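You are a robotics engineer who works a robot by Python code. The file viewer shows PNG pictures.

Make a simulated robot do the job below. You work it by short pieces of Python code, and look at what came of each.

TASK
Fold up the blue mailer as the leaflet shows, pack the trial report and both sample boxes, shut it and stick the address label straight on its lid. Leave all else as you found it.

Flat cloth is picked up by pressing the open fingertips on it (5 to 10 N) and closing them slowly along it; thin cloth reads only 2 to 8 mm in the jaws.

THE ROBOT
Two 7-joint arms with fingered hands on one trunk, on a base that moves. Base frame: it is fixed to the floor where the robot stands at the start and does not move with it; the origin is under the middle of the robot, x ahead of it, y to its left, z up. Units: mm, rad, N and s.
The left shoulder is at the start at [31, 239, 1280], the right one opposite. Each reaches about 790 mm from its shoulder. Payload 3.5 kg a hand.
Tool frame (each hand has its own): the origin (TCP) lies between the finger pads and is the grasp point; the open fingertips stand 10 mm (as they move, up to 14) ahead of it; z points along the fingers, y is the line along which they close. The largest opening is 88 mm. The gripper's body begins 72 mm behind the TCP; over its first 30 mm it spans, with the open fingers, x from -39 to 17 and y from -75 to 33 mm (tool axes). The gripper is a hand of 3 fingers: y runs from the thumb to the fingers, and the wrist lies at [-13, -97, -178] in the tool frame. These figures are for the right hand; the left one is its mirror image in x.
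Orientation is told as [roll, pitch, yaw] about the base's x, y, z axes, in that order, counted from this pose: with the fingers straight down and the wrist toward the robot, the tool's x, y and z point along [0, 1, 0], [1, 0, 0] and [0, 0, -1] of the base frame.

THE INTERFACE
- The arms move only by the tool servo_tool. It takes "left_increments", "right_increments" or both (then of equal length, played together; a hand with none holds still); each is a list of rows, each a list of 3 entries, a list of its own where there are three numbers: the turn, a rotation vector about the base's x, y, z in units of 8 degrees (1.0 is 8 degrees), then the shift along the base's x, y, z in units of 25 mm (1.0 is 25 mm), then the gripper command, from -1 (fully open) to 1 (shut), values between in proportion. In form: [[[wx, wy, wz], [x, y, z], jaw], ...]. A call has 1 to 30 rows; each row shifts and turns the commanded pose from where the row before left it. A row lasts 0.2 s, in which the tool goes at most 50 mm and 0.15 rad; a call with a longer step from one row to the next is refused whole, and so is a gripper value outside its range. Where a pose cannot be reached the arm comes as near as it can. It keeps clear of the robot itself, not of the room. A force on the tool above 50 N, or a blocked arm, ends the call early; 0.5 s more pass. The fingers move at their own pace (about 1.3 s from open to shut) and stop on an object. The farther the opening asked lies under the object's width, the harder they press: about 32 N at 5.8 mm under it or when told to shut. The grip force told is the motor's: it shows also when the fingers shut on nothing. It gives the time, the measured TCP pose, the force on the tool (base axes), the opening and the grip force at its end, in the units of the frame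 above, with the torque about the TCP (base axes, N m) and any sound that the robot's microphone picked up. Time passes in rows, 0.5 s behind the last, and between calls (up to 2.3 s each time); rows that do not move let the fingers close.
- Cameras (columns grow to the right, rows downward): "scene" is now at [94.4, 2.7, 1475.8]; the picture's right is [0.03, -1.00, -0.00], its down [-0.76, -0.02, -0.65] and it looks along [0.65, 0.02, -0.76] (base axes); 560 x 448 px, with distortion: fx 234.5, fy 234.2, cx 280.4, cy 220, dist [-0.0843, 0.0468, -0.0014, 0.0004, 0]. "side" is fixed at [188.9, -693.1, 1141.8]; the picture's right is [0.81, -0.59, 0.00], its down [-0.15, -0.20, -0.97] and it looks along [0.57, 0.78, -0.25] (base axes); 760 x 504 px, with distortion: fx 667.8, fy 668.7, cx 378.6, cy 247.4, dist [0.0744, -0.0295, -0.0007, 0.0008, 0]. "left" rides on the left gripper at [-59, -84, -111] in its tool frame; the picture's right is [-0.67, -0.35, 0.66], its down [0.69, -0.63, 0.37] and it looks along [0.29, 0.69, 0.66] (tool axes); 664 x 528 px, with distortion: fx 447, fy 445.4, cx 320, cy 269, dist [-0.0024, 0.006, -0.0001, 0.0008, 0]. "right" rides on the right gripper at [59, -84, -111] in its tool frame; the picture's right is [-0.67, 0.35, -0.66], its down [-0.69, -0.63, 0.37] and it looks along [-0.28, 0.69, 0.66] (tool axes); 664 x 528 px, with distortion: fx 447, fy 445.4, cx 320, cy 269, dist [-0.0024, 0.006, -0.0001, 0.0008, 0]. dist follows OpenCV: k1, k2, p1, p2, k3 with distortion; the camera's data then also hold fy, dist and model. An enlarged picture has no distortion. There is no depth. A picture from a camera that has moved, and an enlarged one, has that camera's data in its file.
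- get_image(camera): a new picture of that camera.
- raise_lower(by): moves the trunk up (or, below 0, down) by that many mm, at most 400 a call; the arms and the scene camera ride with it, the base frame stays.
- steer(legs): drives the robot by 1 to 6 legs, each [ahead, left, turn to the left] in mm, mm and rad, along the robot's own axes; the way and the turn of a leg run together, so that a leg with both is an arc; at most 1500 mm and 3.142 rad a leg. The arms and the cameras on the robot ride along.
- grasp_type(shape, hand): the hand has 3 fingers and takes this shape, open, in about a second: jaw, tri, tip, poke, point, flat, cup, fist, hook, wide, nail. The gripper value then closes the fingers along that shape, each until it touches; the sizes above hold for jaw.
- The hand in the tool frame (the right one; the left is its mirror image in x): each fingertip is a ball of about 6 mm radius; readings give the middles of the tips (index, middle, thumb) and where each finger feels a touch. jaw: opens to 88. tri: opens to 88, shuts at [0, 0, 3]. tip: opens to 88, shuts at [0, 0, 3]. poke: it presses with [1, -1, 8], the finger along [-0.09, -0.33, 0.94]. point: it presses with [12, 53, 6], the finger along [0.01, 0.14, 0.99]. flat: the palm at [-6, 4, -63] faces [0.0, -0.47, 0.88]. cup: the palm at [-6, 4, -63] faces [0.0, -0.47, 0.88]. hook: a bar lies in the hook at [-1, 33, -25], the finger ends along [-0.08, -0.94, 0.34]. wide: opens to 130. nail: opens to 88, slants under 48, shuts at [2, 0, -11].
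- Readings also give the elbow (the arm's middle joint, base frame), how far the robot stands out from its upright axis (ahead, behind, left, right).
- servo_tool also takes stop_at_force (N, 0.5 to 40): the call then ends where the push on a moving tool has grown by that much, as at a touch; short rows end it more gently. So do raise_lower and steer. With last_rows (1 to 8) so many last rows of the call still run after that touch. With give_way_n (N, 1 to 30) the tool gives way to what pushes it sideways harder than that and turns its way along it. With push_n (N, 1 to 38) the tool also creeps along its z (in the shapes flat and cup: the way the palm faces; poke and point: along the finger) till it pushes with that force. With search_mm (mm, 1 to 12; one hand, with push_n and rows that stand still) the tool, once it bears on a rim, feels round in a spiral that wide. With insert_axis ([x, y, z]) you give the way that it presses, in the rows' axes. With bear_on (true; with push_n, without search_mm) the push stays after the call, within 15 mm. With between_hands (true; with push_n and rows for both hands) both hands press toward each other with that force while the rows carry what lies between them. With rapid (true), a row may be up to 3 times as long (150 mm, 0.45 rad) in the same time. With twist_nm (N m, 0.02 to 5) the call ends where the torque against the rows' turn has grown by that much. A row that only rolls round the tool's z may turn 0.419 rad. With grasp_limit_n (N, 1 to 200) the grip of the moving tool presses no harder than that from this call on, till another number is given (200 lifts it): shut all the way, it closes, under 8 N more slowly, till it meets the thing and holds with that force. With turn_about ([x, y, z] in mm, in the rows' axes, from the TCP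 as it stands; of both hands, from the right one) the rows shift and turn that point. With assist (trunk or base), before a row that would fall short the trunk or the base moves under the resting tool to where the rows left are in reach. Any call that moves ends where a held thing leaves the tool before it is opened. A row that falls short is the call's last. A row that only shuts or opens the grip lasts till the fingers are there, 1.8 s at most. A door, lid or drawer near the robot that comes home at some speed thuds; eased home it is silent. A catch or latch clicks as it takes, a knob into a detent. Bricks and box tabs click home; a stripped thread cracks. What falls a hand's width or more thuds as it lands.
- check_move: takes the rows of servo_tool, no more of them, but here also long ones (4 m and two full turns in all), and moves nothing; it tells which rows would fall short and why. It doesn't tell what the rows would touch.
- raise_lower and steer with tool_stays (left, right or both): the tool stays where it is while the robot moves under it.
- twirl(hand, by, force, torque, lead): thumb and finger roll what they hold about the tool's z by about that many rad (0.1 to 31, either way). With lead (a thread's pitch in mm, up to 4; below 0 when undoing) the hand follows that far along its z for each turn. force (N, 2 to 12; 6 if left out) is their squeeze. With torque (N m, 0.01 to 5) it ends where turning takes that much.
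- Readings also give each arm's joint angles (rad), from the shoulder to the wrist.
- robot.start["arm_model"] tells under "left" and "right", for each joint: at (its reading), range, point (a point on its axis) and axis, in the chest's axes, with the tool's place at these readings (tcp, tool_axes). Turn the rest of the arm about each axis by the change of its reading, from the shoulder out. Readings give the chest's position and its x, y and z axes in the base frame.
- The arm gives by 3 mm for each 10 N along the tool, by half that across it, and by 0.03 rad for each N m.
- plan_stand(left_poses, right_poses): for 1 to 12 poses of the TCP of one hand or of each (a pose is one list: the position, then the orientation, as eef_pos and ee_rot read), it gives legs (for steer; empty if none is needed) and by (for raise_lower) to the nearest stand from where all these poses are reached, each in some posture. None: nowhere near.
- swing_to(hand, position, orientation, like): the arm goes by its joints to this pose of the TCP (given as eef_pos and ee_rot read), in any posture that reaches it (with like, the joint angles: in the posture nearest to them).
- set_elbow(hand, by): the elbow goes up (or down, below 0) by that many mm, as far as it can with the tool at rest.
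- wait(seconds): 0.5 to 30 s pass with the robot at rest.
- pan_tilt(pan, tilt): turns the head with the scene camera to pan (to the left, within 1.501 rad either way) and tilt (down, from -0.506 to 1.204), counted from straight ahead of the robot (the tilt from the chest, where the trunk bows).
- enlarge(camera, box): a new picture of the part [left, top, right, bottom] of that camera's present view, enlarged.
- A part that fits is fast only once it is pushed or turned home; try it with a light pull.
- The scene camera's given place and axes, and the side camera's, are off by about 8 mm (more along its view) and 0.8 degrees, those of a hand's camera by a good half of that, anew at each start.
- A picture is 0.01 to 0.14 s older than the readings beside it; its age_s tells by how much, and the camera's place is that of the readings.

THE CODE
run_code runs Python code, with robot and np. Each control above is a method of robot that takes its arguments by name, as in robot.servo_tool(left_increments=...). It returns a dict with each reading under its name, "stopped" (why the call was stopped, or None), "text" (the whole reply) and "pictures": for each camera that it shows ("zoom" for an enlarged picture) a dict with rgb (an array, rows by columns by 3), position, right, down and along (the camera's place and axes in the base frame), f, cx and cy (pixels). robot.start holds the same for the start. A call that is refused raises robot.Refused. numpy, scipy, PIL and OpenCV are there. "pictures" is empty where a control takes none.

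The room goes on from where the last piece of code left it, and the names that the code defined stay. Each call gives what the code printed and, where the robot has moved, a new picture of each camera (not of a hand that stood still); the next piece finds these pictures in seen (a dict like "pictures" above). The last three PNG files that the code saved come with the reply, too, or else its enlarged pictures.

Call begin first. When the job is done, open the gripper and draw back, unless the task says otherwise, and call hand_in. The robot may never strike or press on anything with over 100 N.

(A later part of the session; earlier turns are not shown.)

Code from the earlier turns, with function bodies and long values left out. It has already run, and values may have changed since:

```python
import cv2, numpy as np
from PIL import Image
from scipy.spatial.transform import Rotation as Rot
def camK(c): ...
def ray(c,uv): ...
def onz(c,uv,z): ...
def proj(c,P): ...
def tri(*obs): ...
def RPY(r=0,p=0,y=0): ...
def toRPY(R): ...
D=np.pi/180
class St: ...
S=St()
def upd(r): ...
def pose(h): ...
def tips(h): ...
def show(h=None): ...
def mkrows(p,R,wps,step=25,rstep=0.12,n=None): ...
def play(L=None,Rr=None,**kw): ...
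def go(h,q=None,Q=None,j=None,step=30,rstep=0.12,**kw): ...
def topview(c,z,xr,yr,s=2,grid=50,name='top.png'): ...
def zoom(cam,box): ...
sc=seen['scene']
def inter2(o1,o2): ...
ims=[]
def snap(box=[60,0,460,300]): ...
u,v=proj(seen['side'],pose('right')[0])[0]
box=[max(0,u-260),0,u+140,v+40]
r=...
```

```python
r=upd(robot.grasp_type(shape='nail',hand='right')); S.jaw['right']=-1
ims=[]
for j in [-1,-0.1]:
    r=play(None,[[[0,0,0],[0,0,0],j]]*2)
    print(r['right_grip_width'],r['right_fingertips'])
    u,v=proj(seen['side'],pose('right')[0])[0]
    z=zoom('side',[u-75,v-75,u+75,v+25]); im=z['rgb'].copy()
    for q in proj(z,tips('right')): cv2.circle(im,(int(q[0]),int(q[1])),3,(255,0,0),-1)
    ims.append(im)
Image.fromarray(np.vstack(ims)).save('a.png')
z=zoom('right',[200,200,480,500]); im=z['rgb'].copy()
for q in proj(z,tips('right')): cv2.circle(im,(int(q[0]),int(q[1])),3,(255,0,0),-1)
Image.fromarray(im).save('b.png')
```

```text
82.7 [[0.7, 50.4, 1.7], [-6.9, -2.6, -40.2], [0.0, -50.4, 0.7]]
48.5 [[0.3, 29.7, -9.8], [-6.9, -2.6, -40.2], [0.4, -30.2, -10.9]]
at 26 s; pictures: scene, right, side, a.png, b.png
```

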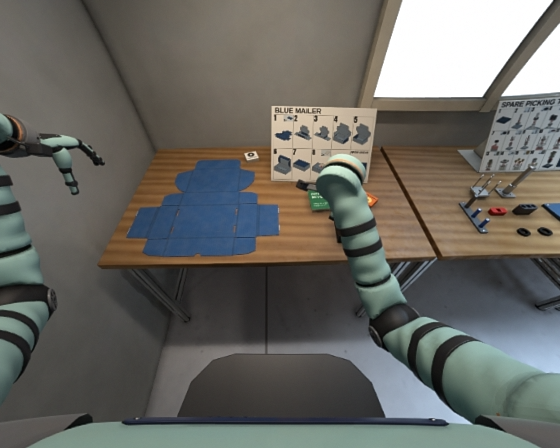

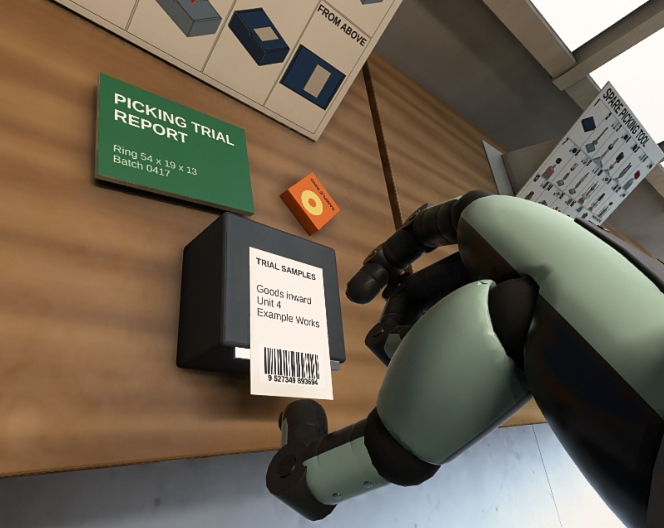

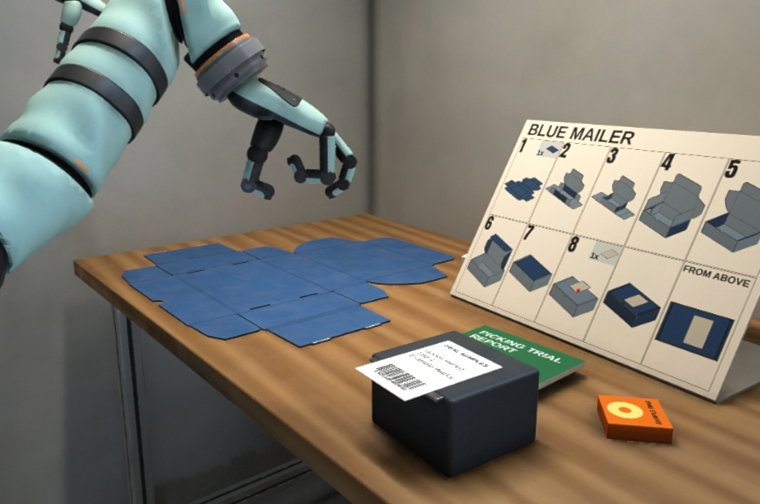

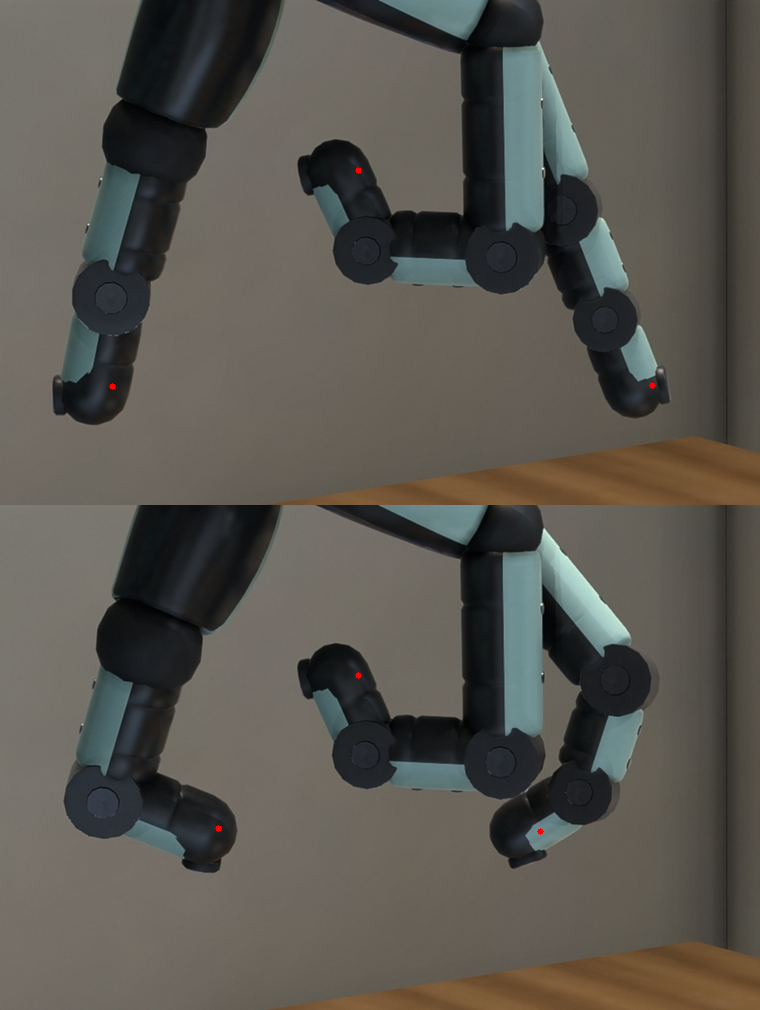

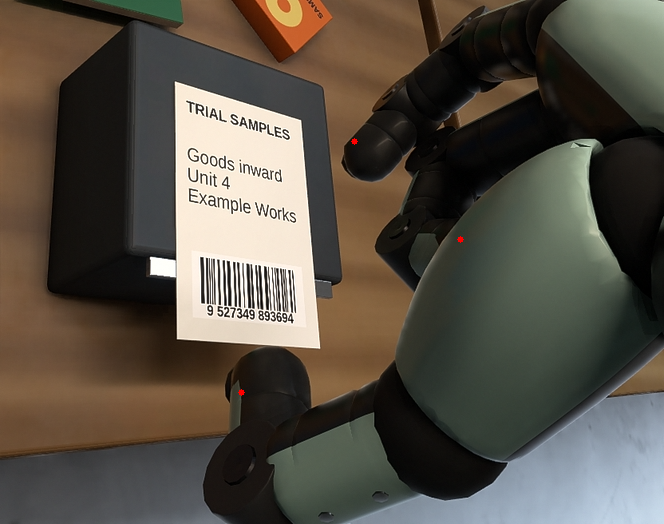

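```python
AM=robot.start['arm_model']
def fk_chest(h,q):
    m=AM[h]; R=np.eye(3); t=np.zeros(3); pts=[]; axs=[]
    for i in range(7):
        a=np.array(m['axis'][i]); a=a/np.linalg.norm(a); p=np.array(m['point'][i])
        pts.append(R@p+t); axs.append(R@a)
        Ri=Rot.from_rotvec(a*(q[i]-m['at'][i])).as_matrix()
        t=R@(p-Ri@p)+t; R=R@Ri
    return R@np.array(m['tcp'])+t, R@np.array(m['tool_axes']).T, np.array(pts), np.array(axs)
def chest(): return np.array(S.last['chest position']),np.array(S.last['chest axes']).T
def fk(h,q,ch=None):
    c,C=ch or chest(); p,R,pts,axs=fk_chest(h,q); return c+C@p,C@R,c+pts@C.T,axs@C.T
def ik(h,p,R,q0=None,ch=None,it=80):
    q=np.array(S.last[h+'_joint angles'] if q0 is None else q0,float); rg=np.array(AM[h]['range'])
    lo,hi=rg[:,0]+0.04,rg[:,1]-0.04
    for _ in range(it):
        P,Q,pts,axs=fk(h,q,ch)
        e=np.r_[(np.array(p)-P)/300,Rot.from_matrix(R@Q.T).as_rotvec()]
        if np.linalg.norm(e)<2e-3: break
        J=np.vstack([np.cross(axs,P-pts).T/300,axs.T])
        for k in range(2):
            dq=J.T@np.linalg.solve(J@J.T+0.003*np.eye(6),e)
            bad=((q<=lo+1e-6)&(dq<0))|((q>=hi-1e-6)&(dq>0))
            if not bad.any(): break
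            J[:,bad]=0
        dq*=min(1,0.3/max(1e-9,np.abs(dq).max())); q=np.clip(q+dq,lo,hi)
    return q,float(np.linalg.norm(e)),pts
for h in ('left','right'):
    P,Q,pts,_=fk(h,S.last[h+'_joint angles']); print(h,P,pose(h)[0],toRPY(Q),pts[3],S.last[h+'_elbow'])
upd(robot.grasp_type(shape='poke',hand='right')); upd(robot.grasp_type(shape='poke',hand='left'))
S.jaw={'left':-1,'right':-1}
pl,Rl=pose('left'); pr,Rr=pose('right')
play(mkrows(pl,Rl,[([480,230,1050],RPY(),-1)]),mkrows(pr,Rr,[([480,-200,1050],RPY(),-1)]))
r=upd(robot.steer(legs=[[50,160,0]]))
print(r['text'])
```

```text
left [ 477.51  430.21 1155.53] [ 479.2  428.5 1153.4] [-0. -0.  0.] [ 201.98  423.33 1109.03] [200.8, 421.3, 1109.9]
right [ 496.52 -148.87 1024.64] [ 498.7 -147.8 1023. ] [ 0.01 -0.01 -0.6 ] [ 201.25 -208.45 1031.13] [203.1, -208.2, 1030.8]
clock: 33.8
left_eef_pos: [532.3, 390.2, 1048.0]
left_ee_rot: [0.0, 0.001, 0.0]
left_force: [0.5, -0.3, -1.0]
left_moment: [0.01, 0.02, 0.05]
left_grip_width: 0.0
left_finger_force: 0.0
left_shape: poke
left_fingertips: [[-2.6, 0.7, 1.8], [8.0, -2.8, -39.2], [-4.9, -2.8, -34.5]]
left_joint angles: [0.482, 0.346, -0.063, 2.039, 1.077, -2.251, 1.131]
left_elbow: [236.2, 484.6, 1034.2]
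right_eef_pos: [531.1, -42.8, 1050.1]
right_ee_rot: [-0.004, 0.0, 0.002]
right_force: [-0.4, -0.2, 0.4]
right_moment: [-0.01, 0.01, -0.05]
right_grip_width: 0.0
right_finger_force: 0.0
right_shape: poke
right_fingertips: [[2.0, -1.1, 2.6], [-7.2, -2.8, -39.5], [4.7, -2.5, -34.0]]
right_joint angles: [0.506, 0.316, -0.129, 2.044, 1.059, -2.283, 1.208]
right_elbow: [242.5, -158.1, 1036.3]
trunk travel left (down, up): [-351.0, 103.0]
robot x, y, heading: [50.0, 159.1, -0.004]
stands out: [517.0, 252.0, 390.0, 377.0]
chest position: [33.2, 160.0, 1276.6]
chest axes: [[0.9995, -0.0002, -0.0323], [0.0001, 1.0, -0.001], [0.0323, 0.001, 0.9995]]
head pan, tilt: [0.002, 0.85]
at 34 s; pictures: scene, right, left, side
```

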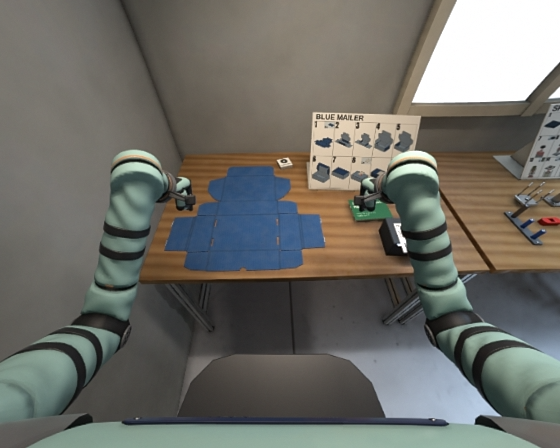

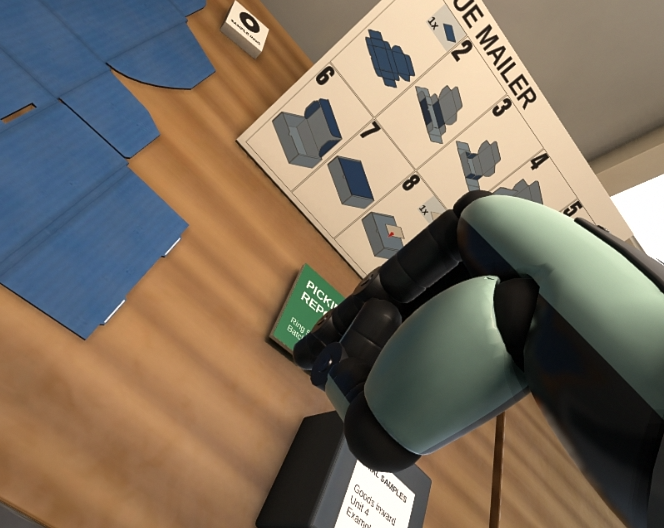

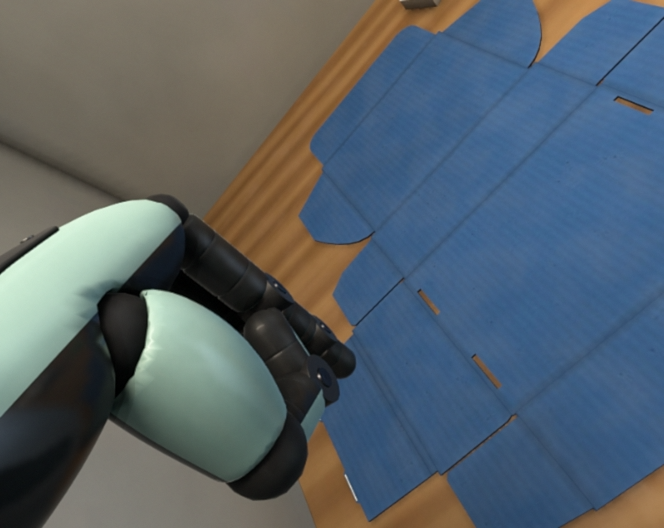

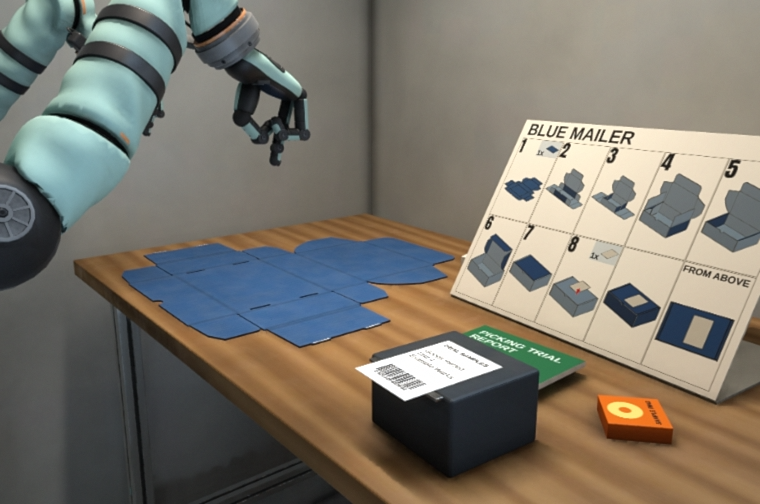

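```python
def down(h,dist,F=3,step=3,d=(0,0,-1),**kw):
    n=int(np.ceil(dist/step)); rows=[[[0,0,0],(np.array(d,float)*dist/n/25).tolist(),S.jaw[h]]]*n
    return play(rows if h=='left' else None, rows if h=='right' else None,stop_at_force=F,**kw)
def force(h,t=0.6):
    r=upd(robot.wait(seconds=t)); return np.array(r[h+'_force'])
go('right',[540,-40,835]); show('right')
r=down('right',36,F=3,step=1.5); print(r['text'])
print(force('right'),tips('right')[0])
```

```text
right pos [540.1, -42.4, 833.9] rot [-0.1  0.   0.1] F [0.0, -0.7, -0.1] w 0.0 ff 0.1 poke
STOPPED stopped in row 20 (right hand): the force on the tool changed by as much as was asked; the commanded pose now lies on the row's line, as far along as the tool got
clock: 40.3
left_eef_pos: [532.0, 388.0, 1048.9]
left_ee_rot: [0.003, 0.0, 0.001]
left_force: [0.3, 0.3, 0.9]
left_moment: [-0.04, 0.0, 0.0]
left_grip_width: 0.0
left_finger_force: 0.1
left_shape: poke
left_fingertips: [[-2.6, 0.7, 1.8], [8.0, -2.8, -39.2], [-4.9, -2.8, -34.5]]
left_joint angles: [0.482, 0.346, -0.063, 2.037, 1.077, -2.25, 1.131]
left_elbow: [236.2, 484.6, 1034.2]
right_eef_pos: [540.0, -40.5, 808.7]
right_ee_rot: [-0.002, 0.0, 0.002]
right_force: [0.4, 0.4, 2.7]
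right_moment: [-0.02, -0.01, 0.0]
right_grip_width: 0.0
right_finger_force: 0.1
right_shape: poke
right_fingertips: [[2.0, -1.1, 2.6], [-7.2, -2.8, -39.5], [4.7, -2.5, -34.0]]
right_touch: [[3.6, 2.1, 9.4], -, -]
right_joint angles: [0.288, 0.361, -0.428, 1.517, 0.447, -1.203, 0.878]
right_elbow: [176.9, -172.1, 1006.7]
right joints allow a turn about the tool's z of: [1.222, -1.92]
trunk travel left (down, up): [-351.0, 103.0]
robot x, y, heading: [49.9, 158.9, -0.004]
stands out: [523.0, 253.0, 389.0, 402.0]
chest position: [32.7, 158.7, 1274.5]
chest axes: [[0.9995, -0.0003, -0.0314], [0.0003, 1.0, 0.0], [0.0314, 0.0, 0.9995]]
head pan, tilt: [0.002, 0.85]
stopped in row 20 (right hand): the force on the tool changed by as much as was asked; the commanded pose now lies on the row's line, as far along as the tool got
[-1.2  0.   2.4] [537.9  -40.41 805.8 ]
at 41 s; pictures: scene, right, side
```

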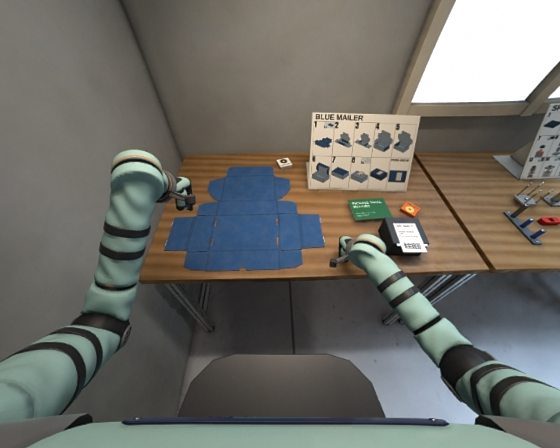

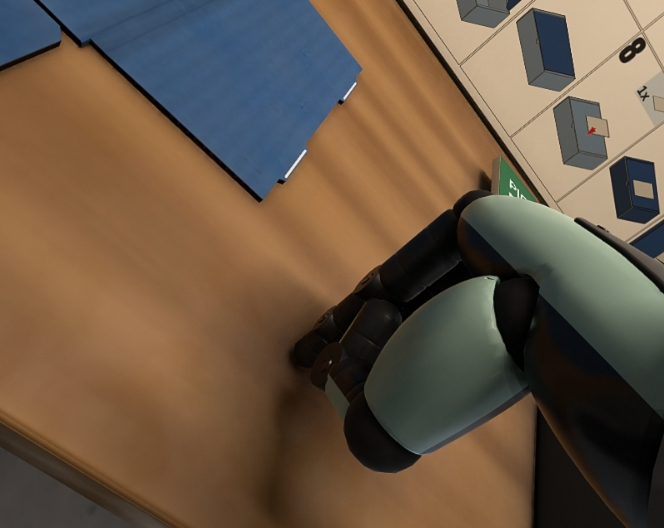

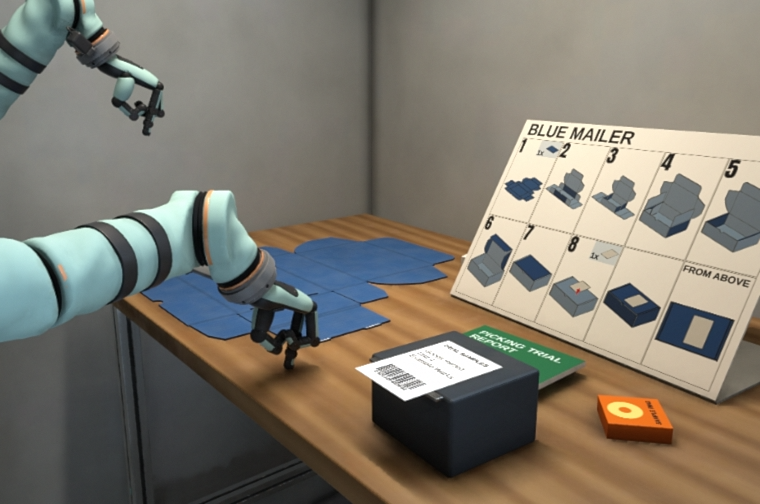

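```python
ZT=800.
def grab(cam,box=None):
    r=robot.get_image(camera=cam) if box is None else robot.enlarge(camera=cam,box=[int(b) for b in box])
    c=dict(r['pictures'][cam if box is None else 'zoom']); c['cam']=cam; return c
CAL=[]
go('right',[540,-40,900])
CAL.append(grab('scene',[150,150,340,290])); CAL.append(grab('side',[110,200,470,400]))
CAL.append(grab('left'))
for q,Q in [([540,20,960],RPY(0,0,0.7)),([560,130,1000],RPY(0,0.15,0.9)),([600,60,930],RPY(0,0,1.2))]:
    go('right',q,Q); show('right'); robot.wait(seconds=0.6); CAL.append(grab('right'))
go('right',[540,-40,1000],RPY())
for q,Q in [([540,400,980],RPY(0,0,-0.3)),([560,330,960],RPY(0,0.15,0.)),([500,250,1000],RPY(0,0,0.3))]:
    go('left',q,Q); show('left'); robot.wait(seconds=0.6); CAL.append(grab('left')); print(S.last['left_elbow'])
ims=[cv2.resize(c['rgb'],(500,400)) for c in CAL[3:]]
Image.fromarray(np.vstack([np.hstack(ims[:3]),np.hstack(ims[3:])])).save('a.png')
topview(CAL[4],803,(440,1060),(-20,600),s=1.6,name='b.png');
```

```text
right pos [542.2, 21.8, 959.5] rot [-0.1  0.1 40.3] F [-0.2, 0.1, -0.2] w 0.0 ff 0.1 poke
right pos [559.3, 130.0, 1000.8] rot [ 0.1  8.5 51.3] F [-0.3, 0.4, 0.6] w 0.0 ff 0.0 poke
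right pos [598.8, 58.3, 929.3] rot [ 0.2 -0.3 68.9] F [0.1, 0.1, -0.6] w 0.0 ff 0.0 poke
left pos [540.4, 401.5, 980.2] rot [  0.1  -0.3 -17.3] F [-0.2, -0.6, -0.3] w 0.0 ff 0.0 poke
[199.7, 516.0, 1030.2]
left pos [560.5, 328.7, 960.8] rot [ 0.   8.8 -0.1] F [-0.5, 0.1, -0.4] w 0.0 ff 0.0 poke
[250.4, 444.8, 1032.8]
left pos [497.8, 250.7, 998.1] rot [-0.3 -0.2 17.4] F [0.1, 0.5, 0.4] w 0.0 ff 0.1 poke
[237.1, 418.7, 1021.3]
at 56 s; pictures: scene, right, left, side, a.png, b.png
```

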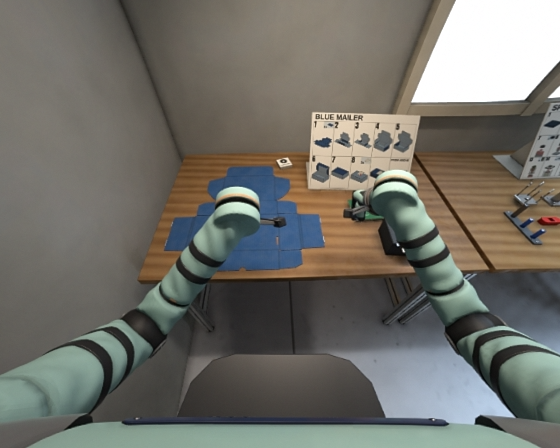

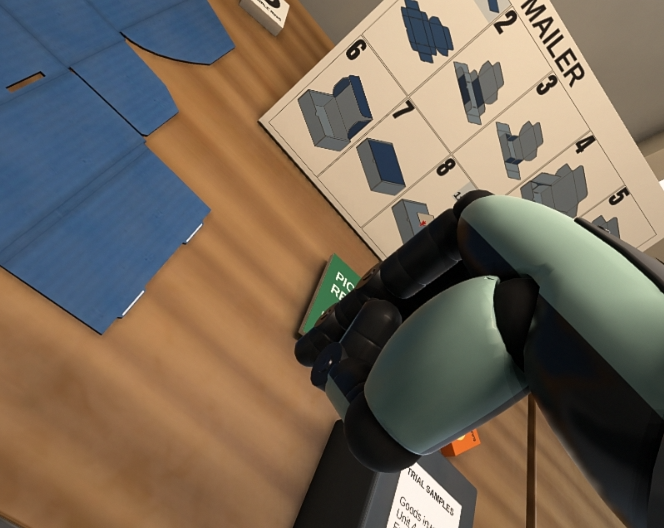

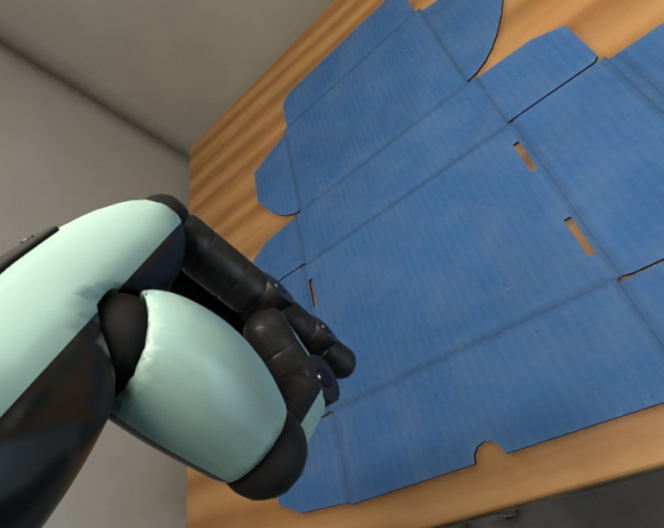

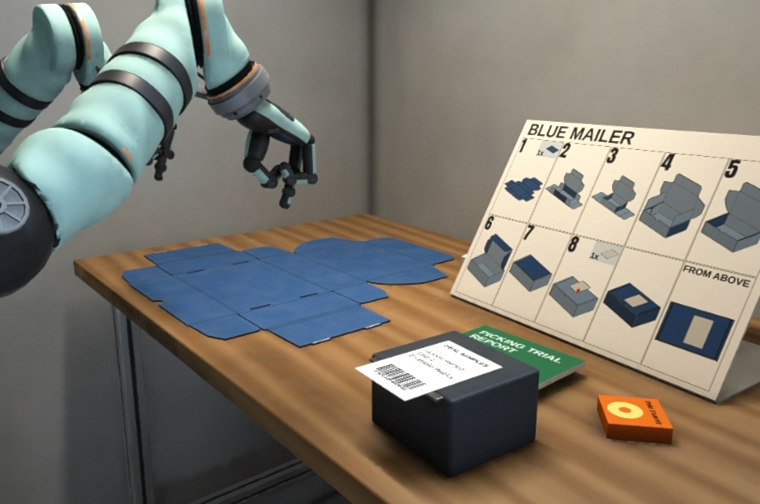

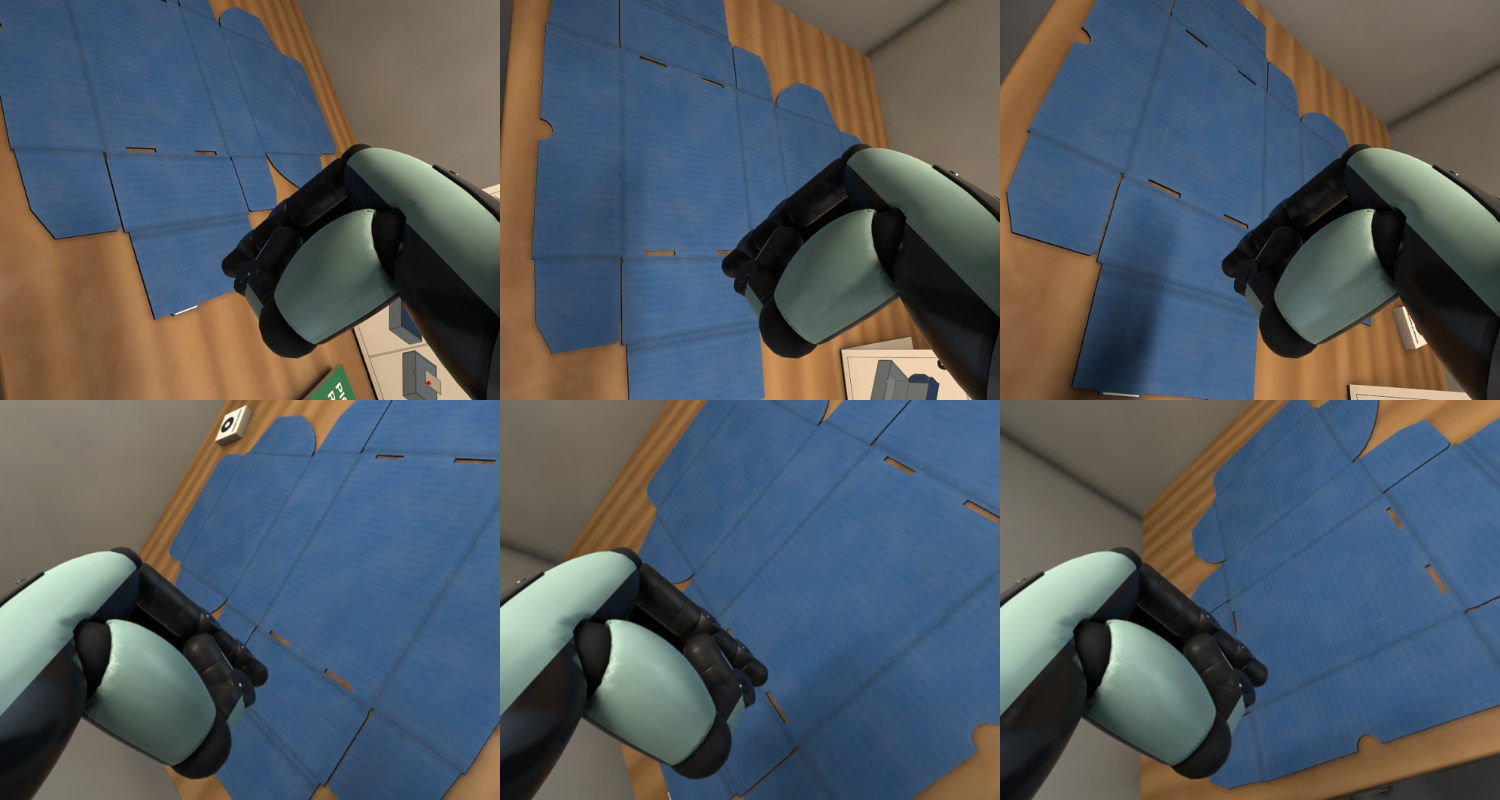

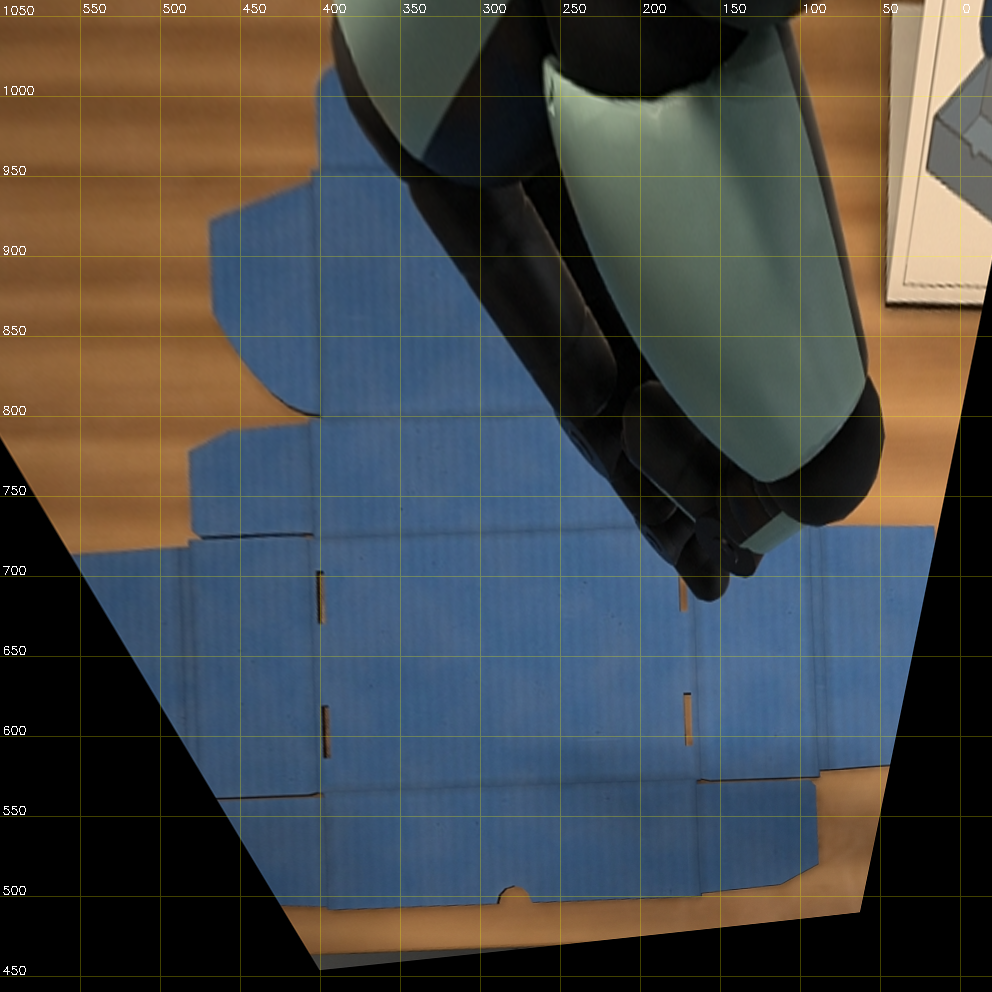

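```python
from scipy.optimize import least_squares
from skimage import measure
```

```text
Traceback (most recent call last):
  File "code13", line 3, in <module>
    from skimage import measure
ModuleNotFoundError: No module named 'skimage'
at 56 s; pictures: none, as the robot has not moved
```

```python
from scipy.optimize import least_squares
def bluemask(rgb):
    f=cv2.GaussianBlur(rgb.astype('f4'),(0,0),0.6); r,g,b=f[...,0],f[...,1],f[...,2]
    return ((b-r)>28)&(b>65)&(b>g+8)
def contour_pts(c,stride=2):
    m=bluemask(c['rgb']).astype('u1')
    n,lab,st,_=cv2.connectedComponentsWithStats(m); k=1+np.argmax(st[1:,4]); m=(lab==k).astype('u1')
    M=cv2.resize(cv2.GaussianBlur(m.astype('f4'),(0,0),0.8),None,fx=3,fy=3,interpolation=cv2.INTER_LINEAR)>0.5
    cs,_=cv2.findContours(M.astype('u1'),cv2.RETR_LIST,cv2.CHAIN_APPROX_NONE)
    p=np.vstack([x[:,0] for x in cs])[::3*stride].astype(float); p=(p+0.5)/3-0.5
    f=c['rgb'].astype(int); wood=cv2.dilate(((f[...,0]-f[...,2])>35).astype('u1'),np.ones((13,13),'u1'))
    H,W=m.shape; ok=(p[:,0]>3)&(p[:,0]<W-4)&(p[:,1]>3)&(p[:,1]<H-4); p=p[ok]
    return p[wood[p[:,1].astype(int),p[:,0].astype(int)]>0]
CORR={k:np.zeros(6) for k in ['scene','side','left','right']}
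def corr(c,x=None):
    x=CORR[c['cam']] if x is None else x
    R=np.array([c['right'],c['down'],c['along']],float); U,_,V=np.linalg.svd(R); R=U@V
    p=np.array(c['position'])+R.T@x[:3]; R2=Rot.from_rotvec(x[3:]/1000).as_matrix()@R
    d=dict(c); d.update(position=p,right=R2[0],down=R2[1],along=R2[2]); return d
names=dict(fu=-153,fv=116,e1u=-151,e1v=167,e2u=-139,e2v=191,eu=80,su=78,sv=194,iu=74,iv=272,bu=153,lv=110,d1u=220,dv=175,d2u=277,d3u=302,lu=308,tv=105,tu=378,slv0=112,slv1=116,slu0=26,slu1=58)
KEYS=list(names)
def segs(g):
    P=[[(g['fu'],12),(g['fu'],g['fv'])],[(g['e1u'],g['fv']+3),(g['e1u'],g['e1v']),(g['e2u'],g['e2v']),(-g['eu']-4,g['e2v'])],
       [(-g['iu'],g['sv']+3),(-g['iu'],g['iv']),(-58,g['iv'])],[(-26,g['iv']),(26,g['iv'])],[(58,g['iv']),(g['iu'],g['iv']),(g['iu'],g['sv']+3)],
       [(g['eu']+4,g['e2v']),(-g['e2u'],g['e2v']),(-g['e1u'],g['e1v']),(-g['e1u'],g['fv']+3)],
       [(g['d1u'],g['dv']),(g['d2u'],g['dv']),(g['d3u'],g['lv']+2)],[(g['lu']+3,g['tv']),(g['tu']-20,g['tv'])],[(g['tu'],g['tv']-20),(g['tu'],0)],
       [(g['slu0'],g['slv0']),(g['slu1'],g['slv0']),(g['slu1'],g['slv1']),(g['slu0'],g['slv1']),(g['slu0'],g['slv0'])],
       [(-g['slu0'],g['slv0']),(-g['slu1'],g['slv0']),(-g['slu1'],g['slv1']),(-g['slu0'],g['slv1']),(-g['slu0'],g['slv0'])]]
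    return np.array([[l[i],l[i+1]] for l in P for i in range(len(l)-1)],float)
def sdist(q,Sg):
    a=Sg[:,0];d=Sg[:,1]-a;L2=(d*d).sum(1); w=q[:,None]-a; t=(w*d).sum(2)/L2
    e=w-np.clip(t,0,1)[...,None]*d; dist=np.linalg.norm(e,axis=2); k=dist.argmin(1); i=np.arange(len(q))
    return dist[i,k],k,t[i,k]
NP=[]
for c in CAL:
    p=contour_pts(c); K,d,_,_=camK(c); n=cv2.undistortPoints(p[:,None],K,d)[:,0]; NP.append(np.c_[n,np.ones(len(n))])
def local(c,n,x,bp):
    cc=corr(c,x); R=np.array([cc['right'],cc['down'],cc['along']]); v=n@R; P=cc['position']+v*((803-cc['position'][2])/v[:,2])[:,None]
    cs,sn=np.cos(bp[2]*D),np.sin(bp[2]*D); w=P[:,:2]-bp[:2]
    return np.c_[w[:,0]*cs+w[:,1]*sn,-w[:,0]*sn+w[:,1]*cs]
CN=['scene','side','left','right']
x=np.r_[648,284,1.7,[names[k] for k in KEYS],np.zeros(24),np.zeros(6*len(CAL))]
def unpack(x):
    k=3+len(KEYS); return x[:3],dict(zip(KEYS,x[3:k])),{n:x[k+6*i:k+6*i+6] for i,n in enumerate(CN)},x[k+24:].reshape(-1,6)
x0=x.copy()
for thr in [14,8,4,2.5,2]:
    bp,g,cx,ex=unpack(x); sel=[]
    for i,(c,n) in enumerate(zip(CAL,NP)):
        q=local(c,n,cx[c['cam']]+ex[i],bp); q[:,1]=abs(q[:,1]); dd,k,t=sdist(q,segs(g)); ok=(dd<thr)&(t>0.03)&(t<0.97); sel.append((n[ok],k[ok]))
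    def res(x):
        bp,g,cx,ex=unpack(x); Sg=segs(g); out=[]
        for i,(c,(n,k)) in enumerate(zip(CAL,sel)):
            q=local(c,n,cx[c['cam']]+ex[i],bp); q[:,1]=abs(q[:,1]); a=Sg[k,0];d=Sg[k,1]-a; d/=np.linalg.norm(d,axis=1)[:,None]
            out.append(((q-a)[:,0]*d[:,1]-(q-a)[:,1]*d[:,0])/1.5)
        for n in CN: out.append(cx[n]/(np.r_[6,6,8,12,12,12] if n in('scene','side') else np.r_[3,3,4,7,7,7]))
        for i,c in enumerate(CAL): out.append(ex[i]/(0.05 if c['cam']=='side' else 0.8))
        out.append((x[3:3+len(KEYS)]-x0[3:3+len(KEYS)])/5)
        return np.concatenate(out)
    sol=least_squares(res,x,max_nfev=8); x=sol.x; print(thr,np.sqrt(np.mean(sol.fun**2)),[len(s[0]) for s in sel])
bp,G,cx,ex=unpack(x); print(bp,{k:round(v,1) for k,v in G.items()}); print(cx); print(ex)
CORR.update({k:v.copy() for k,v in cx.items()})
im=np.zeros((1150,1200,3),'u1')
cols=[(255,255,255),(255,255,0),(255,0,0),(0,255,0),(0,255,128),(0,255,255),(255,0,255),(255,128,0),(255,128,128)]
for i,(c,n) in enumerate(zip(CAL,NP)):
    for u,v in local(c,n,cx[c['cam']],bp): cv2.circle(im,(int(600-2*v),int(790-2*u)),1,cols[i],-1)
Image.fromarray(im).save('a.png')
```

```text
14 1.2503027769005168 [658, 498, 437, 463, 547, 494, 398, 302, 429]
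8 0.5523710424308326 [599, 524, 397, 413, 511, 463, 354, 280, 407]
4 0.39824156282004486 [652, 571, 433, 451, 548, 496, 392, 289, 438]
2.5 0.3849683809820255 [657, 579, 434, 456, 549, 499, 397, 295, 444]
2 0.37646769139215075 [652, 578, 432, 453, 548, 498, 397, 295, 444]
[644.26 287.41   2.13] {'fu': np.float64(-153.8), 'fv': np.float64(116.0), 'e1u': np.float64(-150.4), 'e1v': np.float64(162.4), 'e2u': np.float64(-136.8), 'e2v': np.float64(192.4), 'eu': np.float64(80.0), 'su': np.float64(78.0), 'sv': np.float64(194.0), 'iu': np.float64(75.2), 'iv': np.float64(273.8), 'bu': np.float64(153.0), 'lv': np.float64(110.3), 'd1u': np.float64(220.0), 'dv': np.float64(173.9), 'd2u': np.float64(281.0), 'd3u': np.float64(302.9), 'lu': np.float64(308.0), 'tv': np.float64(103.5), 'tu': np.float64(378.4), 'slv0': np.float64(111.1), 'slv1': np.float64(117.1), 'slu0': np.float64(25.8), 'slu1': np.float64(59.1)}
{'scene': array([-3.5 ,  7.05, -3.83, -9.15, -1.87,  4.9 ]), 'side': array([ 0.3 , -1.63, 13.59,  3.03, -2.37, -0.63]), 'left': array([ 0.98, -3.87,  0.14,  9.69, -2.16, -5.96]), 'right': array([-3.15, -4.38, -5.94,  2.53, -0.73,  2.27])}
[[-0.06  0.13 -0.04 -0.04 -0.01  0.02]
 [ 0.   -0.    0.    0.   -0.   -0.  ]
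 [ 1.53  0.1   0.03  0.36 -0.41 -0.17]
 [-0.68 -0.98  0.67  0.27 -0.39 -0.54]
 [ 0.38  0.54 -0.42  0.72  0.14  0.  ]
 [ 0.07  0.13 -0.49 -0.96  0.24  0.57]
 [-0.52 -0.59 -0.13 -0.12 -0.24  0.17]
 [-0.72 -0.42 -0.34 -0.42  0.06  0.03]
 [-0.22  0.63  0.44  0.3   0.56 -0.11]]
at 56 s; pictures: a.png
```

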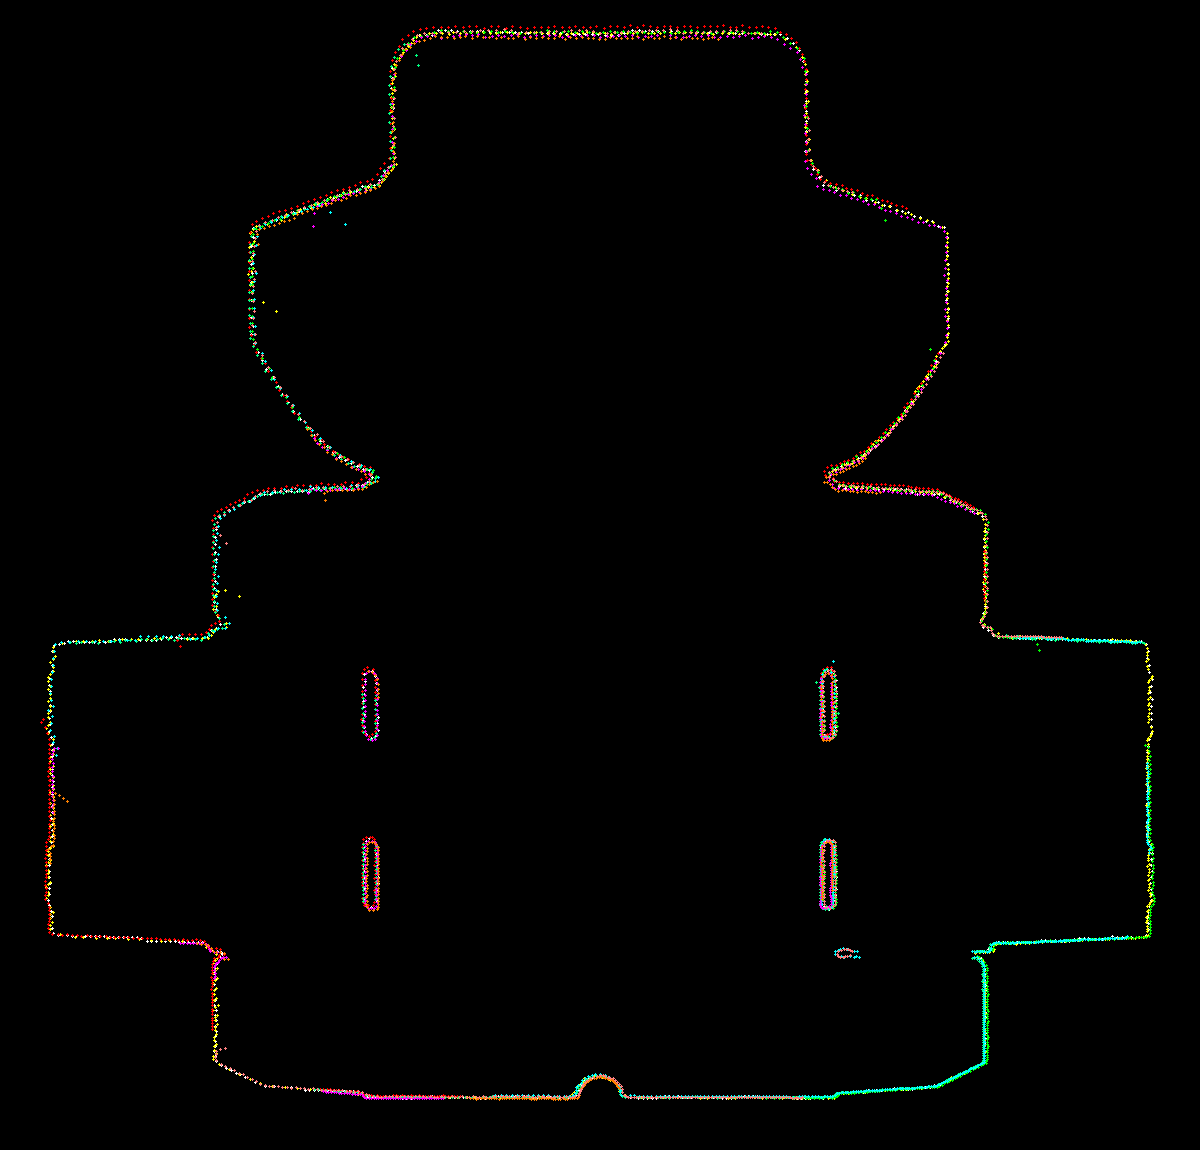

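```python
def inbox(c,bp):
    cs,sn=np.cos(bp[2]*D),np.sin(bp[2]*D); B=np.array([[cs,-sn,0],[sn,cs,0],[0,0,1]])
    d=dict(c); d['position']=B.T@(c['position']-np.r_[bp[:2],0])
    for k in('right','down','along'): d[k]=B.T@c[k]
    return d
BP=bp.copy()
a=topview(inbox(corr(CAL[3]),BP),803,(-160,390),(-290,20),s=2.5,grid=0,name=None)
b=topview(inbox(corr(CAL[5]),BP),803,(-160,390),(-290,20),s=2.5,grid=0,name=None)
Image.fromarray(np.hstack([a,b])).save('a.png')
from scipy.signal import find_peaks
for im in (a,b):
    g=im[...,2].astype(float)
    pr=g[:,100:250].mean(1); pr=cv2.GaussianBlur(pr[:,None],(0,0),1.5)[:,0]; pk,_=find_peaks(-pr,prominence=4); print('u',390-pk/2.5)
    for u0,u1 in [(-20,20),(-140,-90),(200,280)]:
        pr=g[int((390-u1)*2.5):int((390-u0)*2.5)].mean(0); pr=cv2.GaussianBlur(pr[:,None],(0,0),1.5)[:,0]; pk,_=find_peaks(-pr,prominence=4); print('v',u0,20-pk/2.5)
sc=corr(grab('scene',[130,130,470,300])); START_SC=sc
topview(sc,800,(420,1150),(-480,640),s=1.1,name='b.png');
```

```text
u [314.  156.4  81.2 -79.6]
v -20 [ -73.2 -121.2 -140.8 -171.2 -196.  -202.8 -229.2 -251.6 -278. ]
v -140 [-118.  -195.2]
v 200 [-109.6 -182.4 -224.8]
u [ 377.2  151.2   80.8  -79.2 -155.6]
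v -20 [ -72.4 -120.  -170.  -194.8 -201.6 -228.  -258.4]
v -140 [ -69.6 -116.8 -193.6]
v 200 [-176.4 -197.6 -245.2 -257.2]
at 56 s; pictures: a.png, b.png
```

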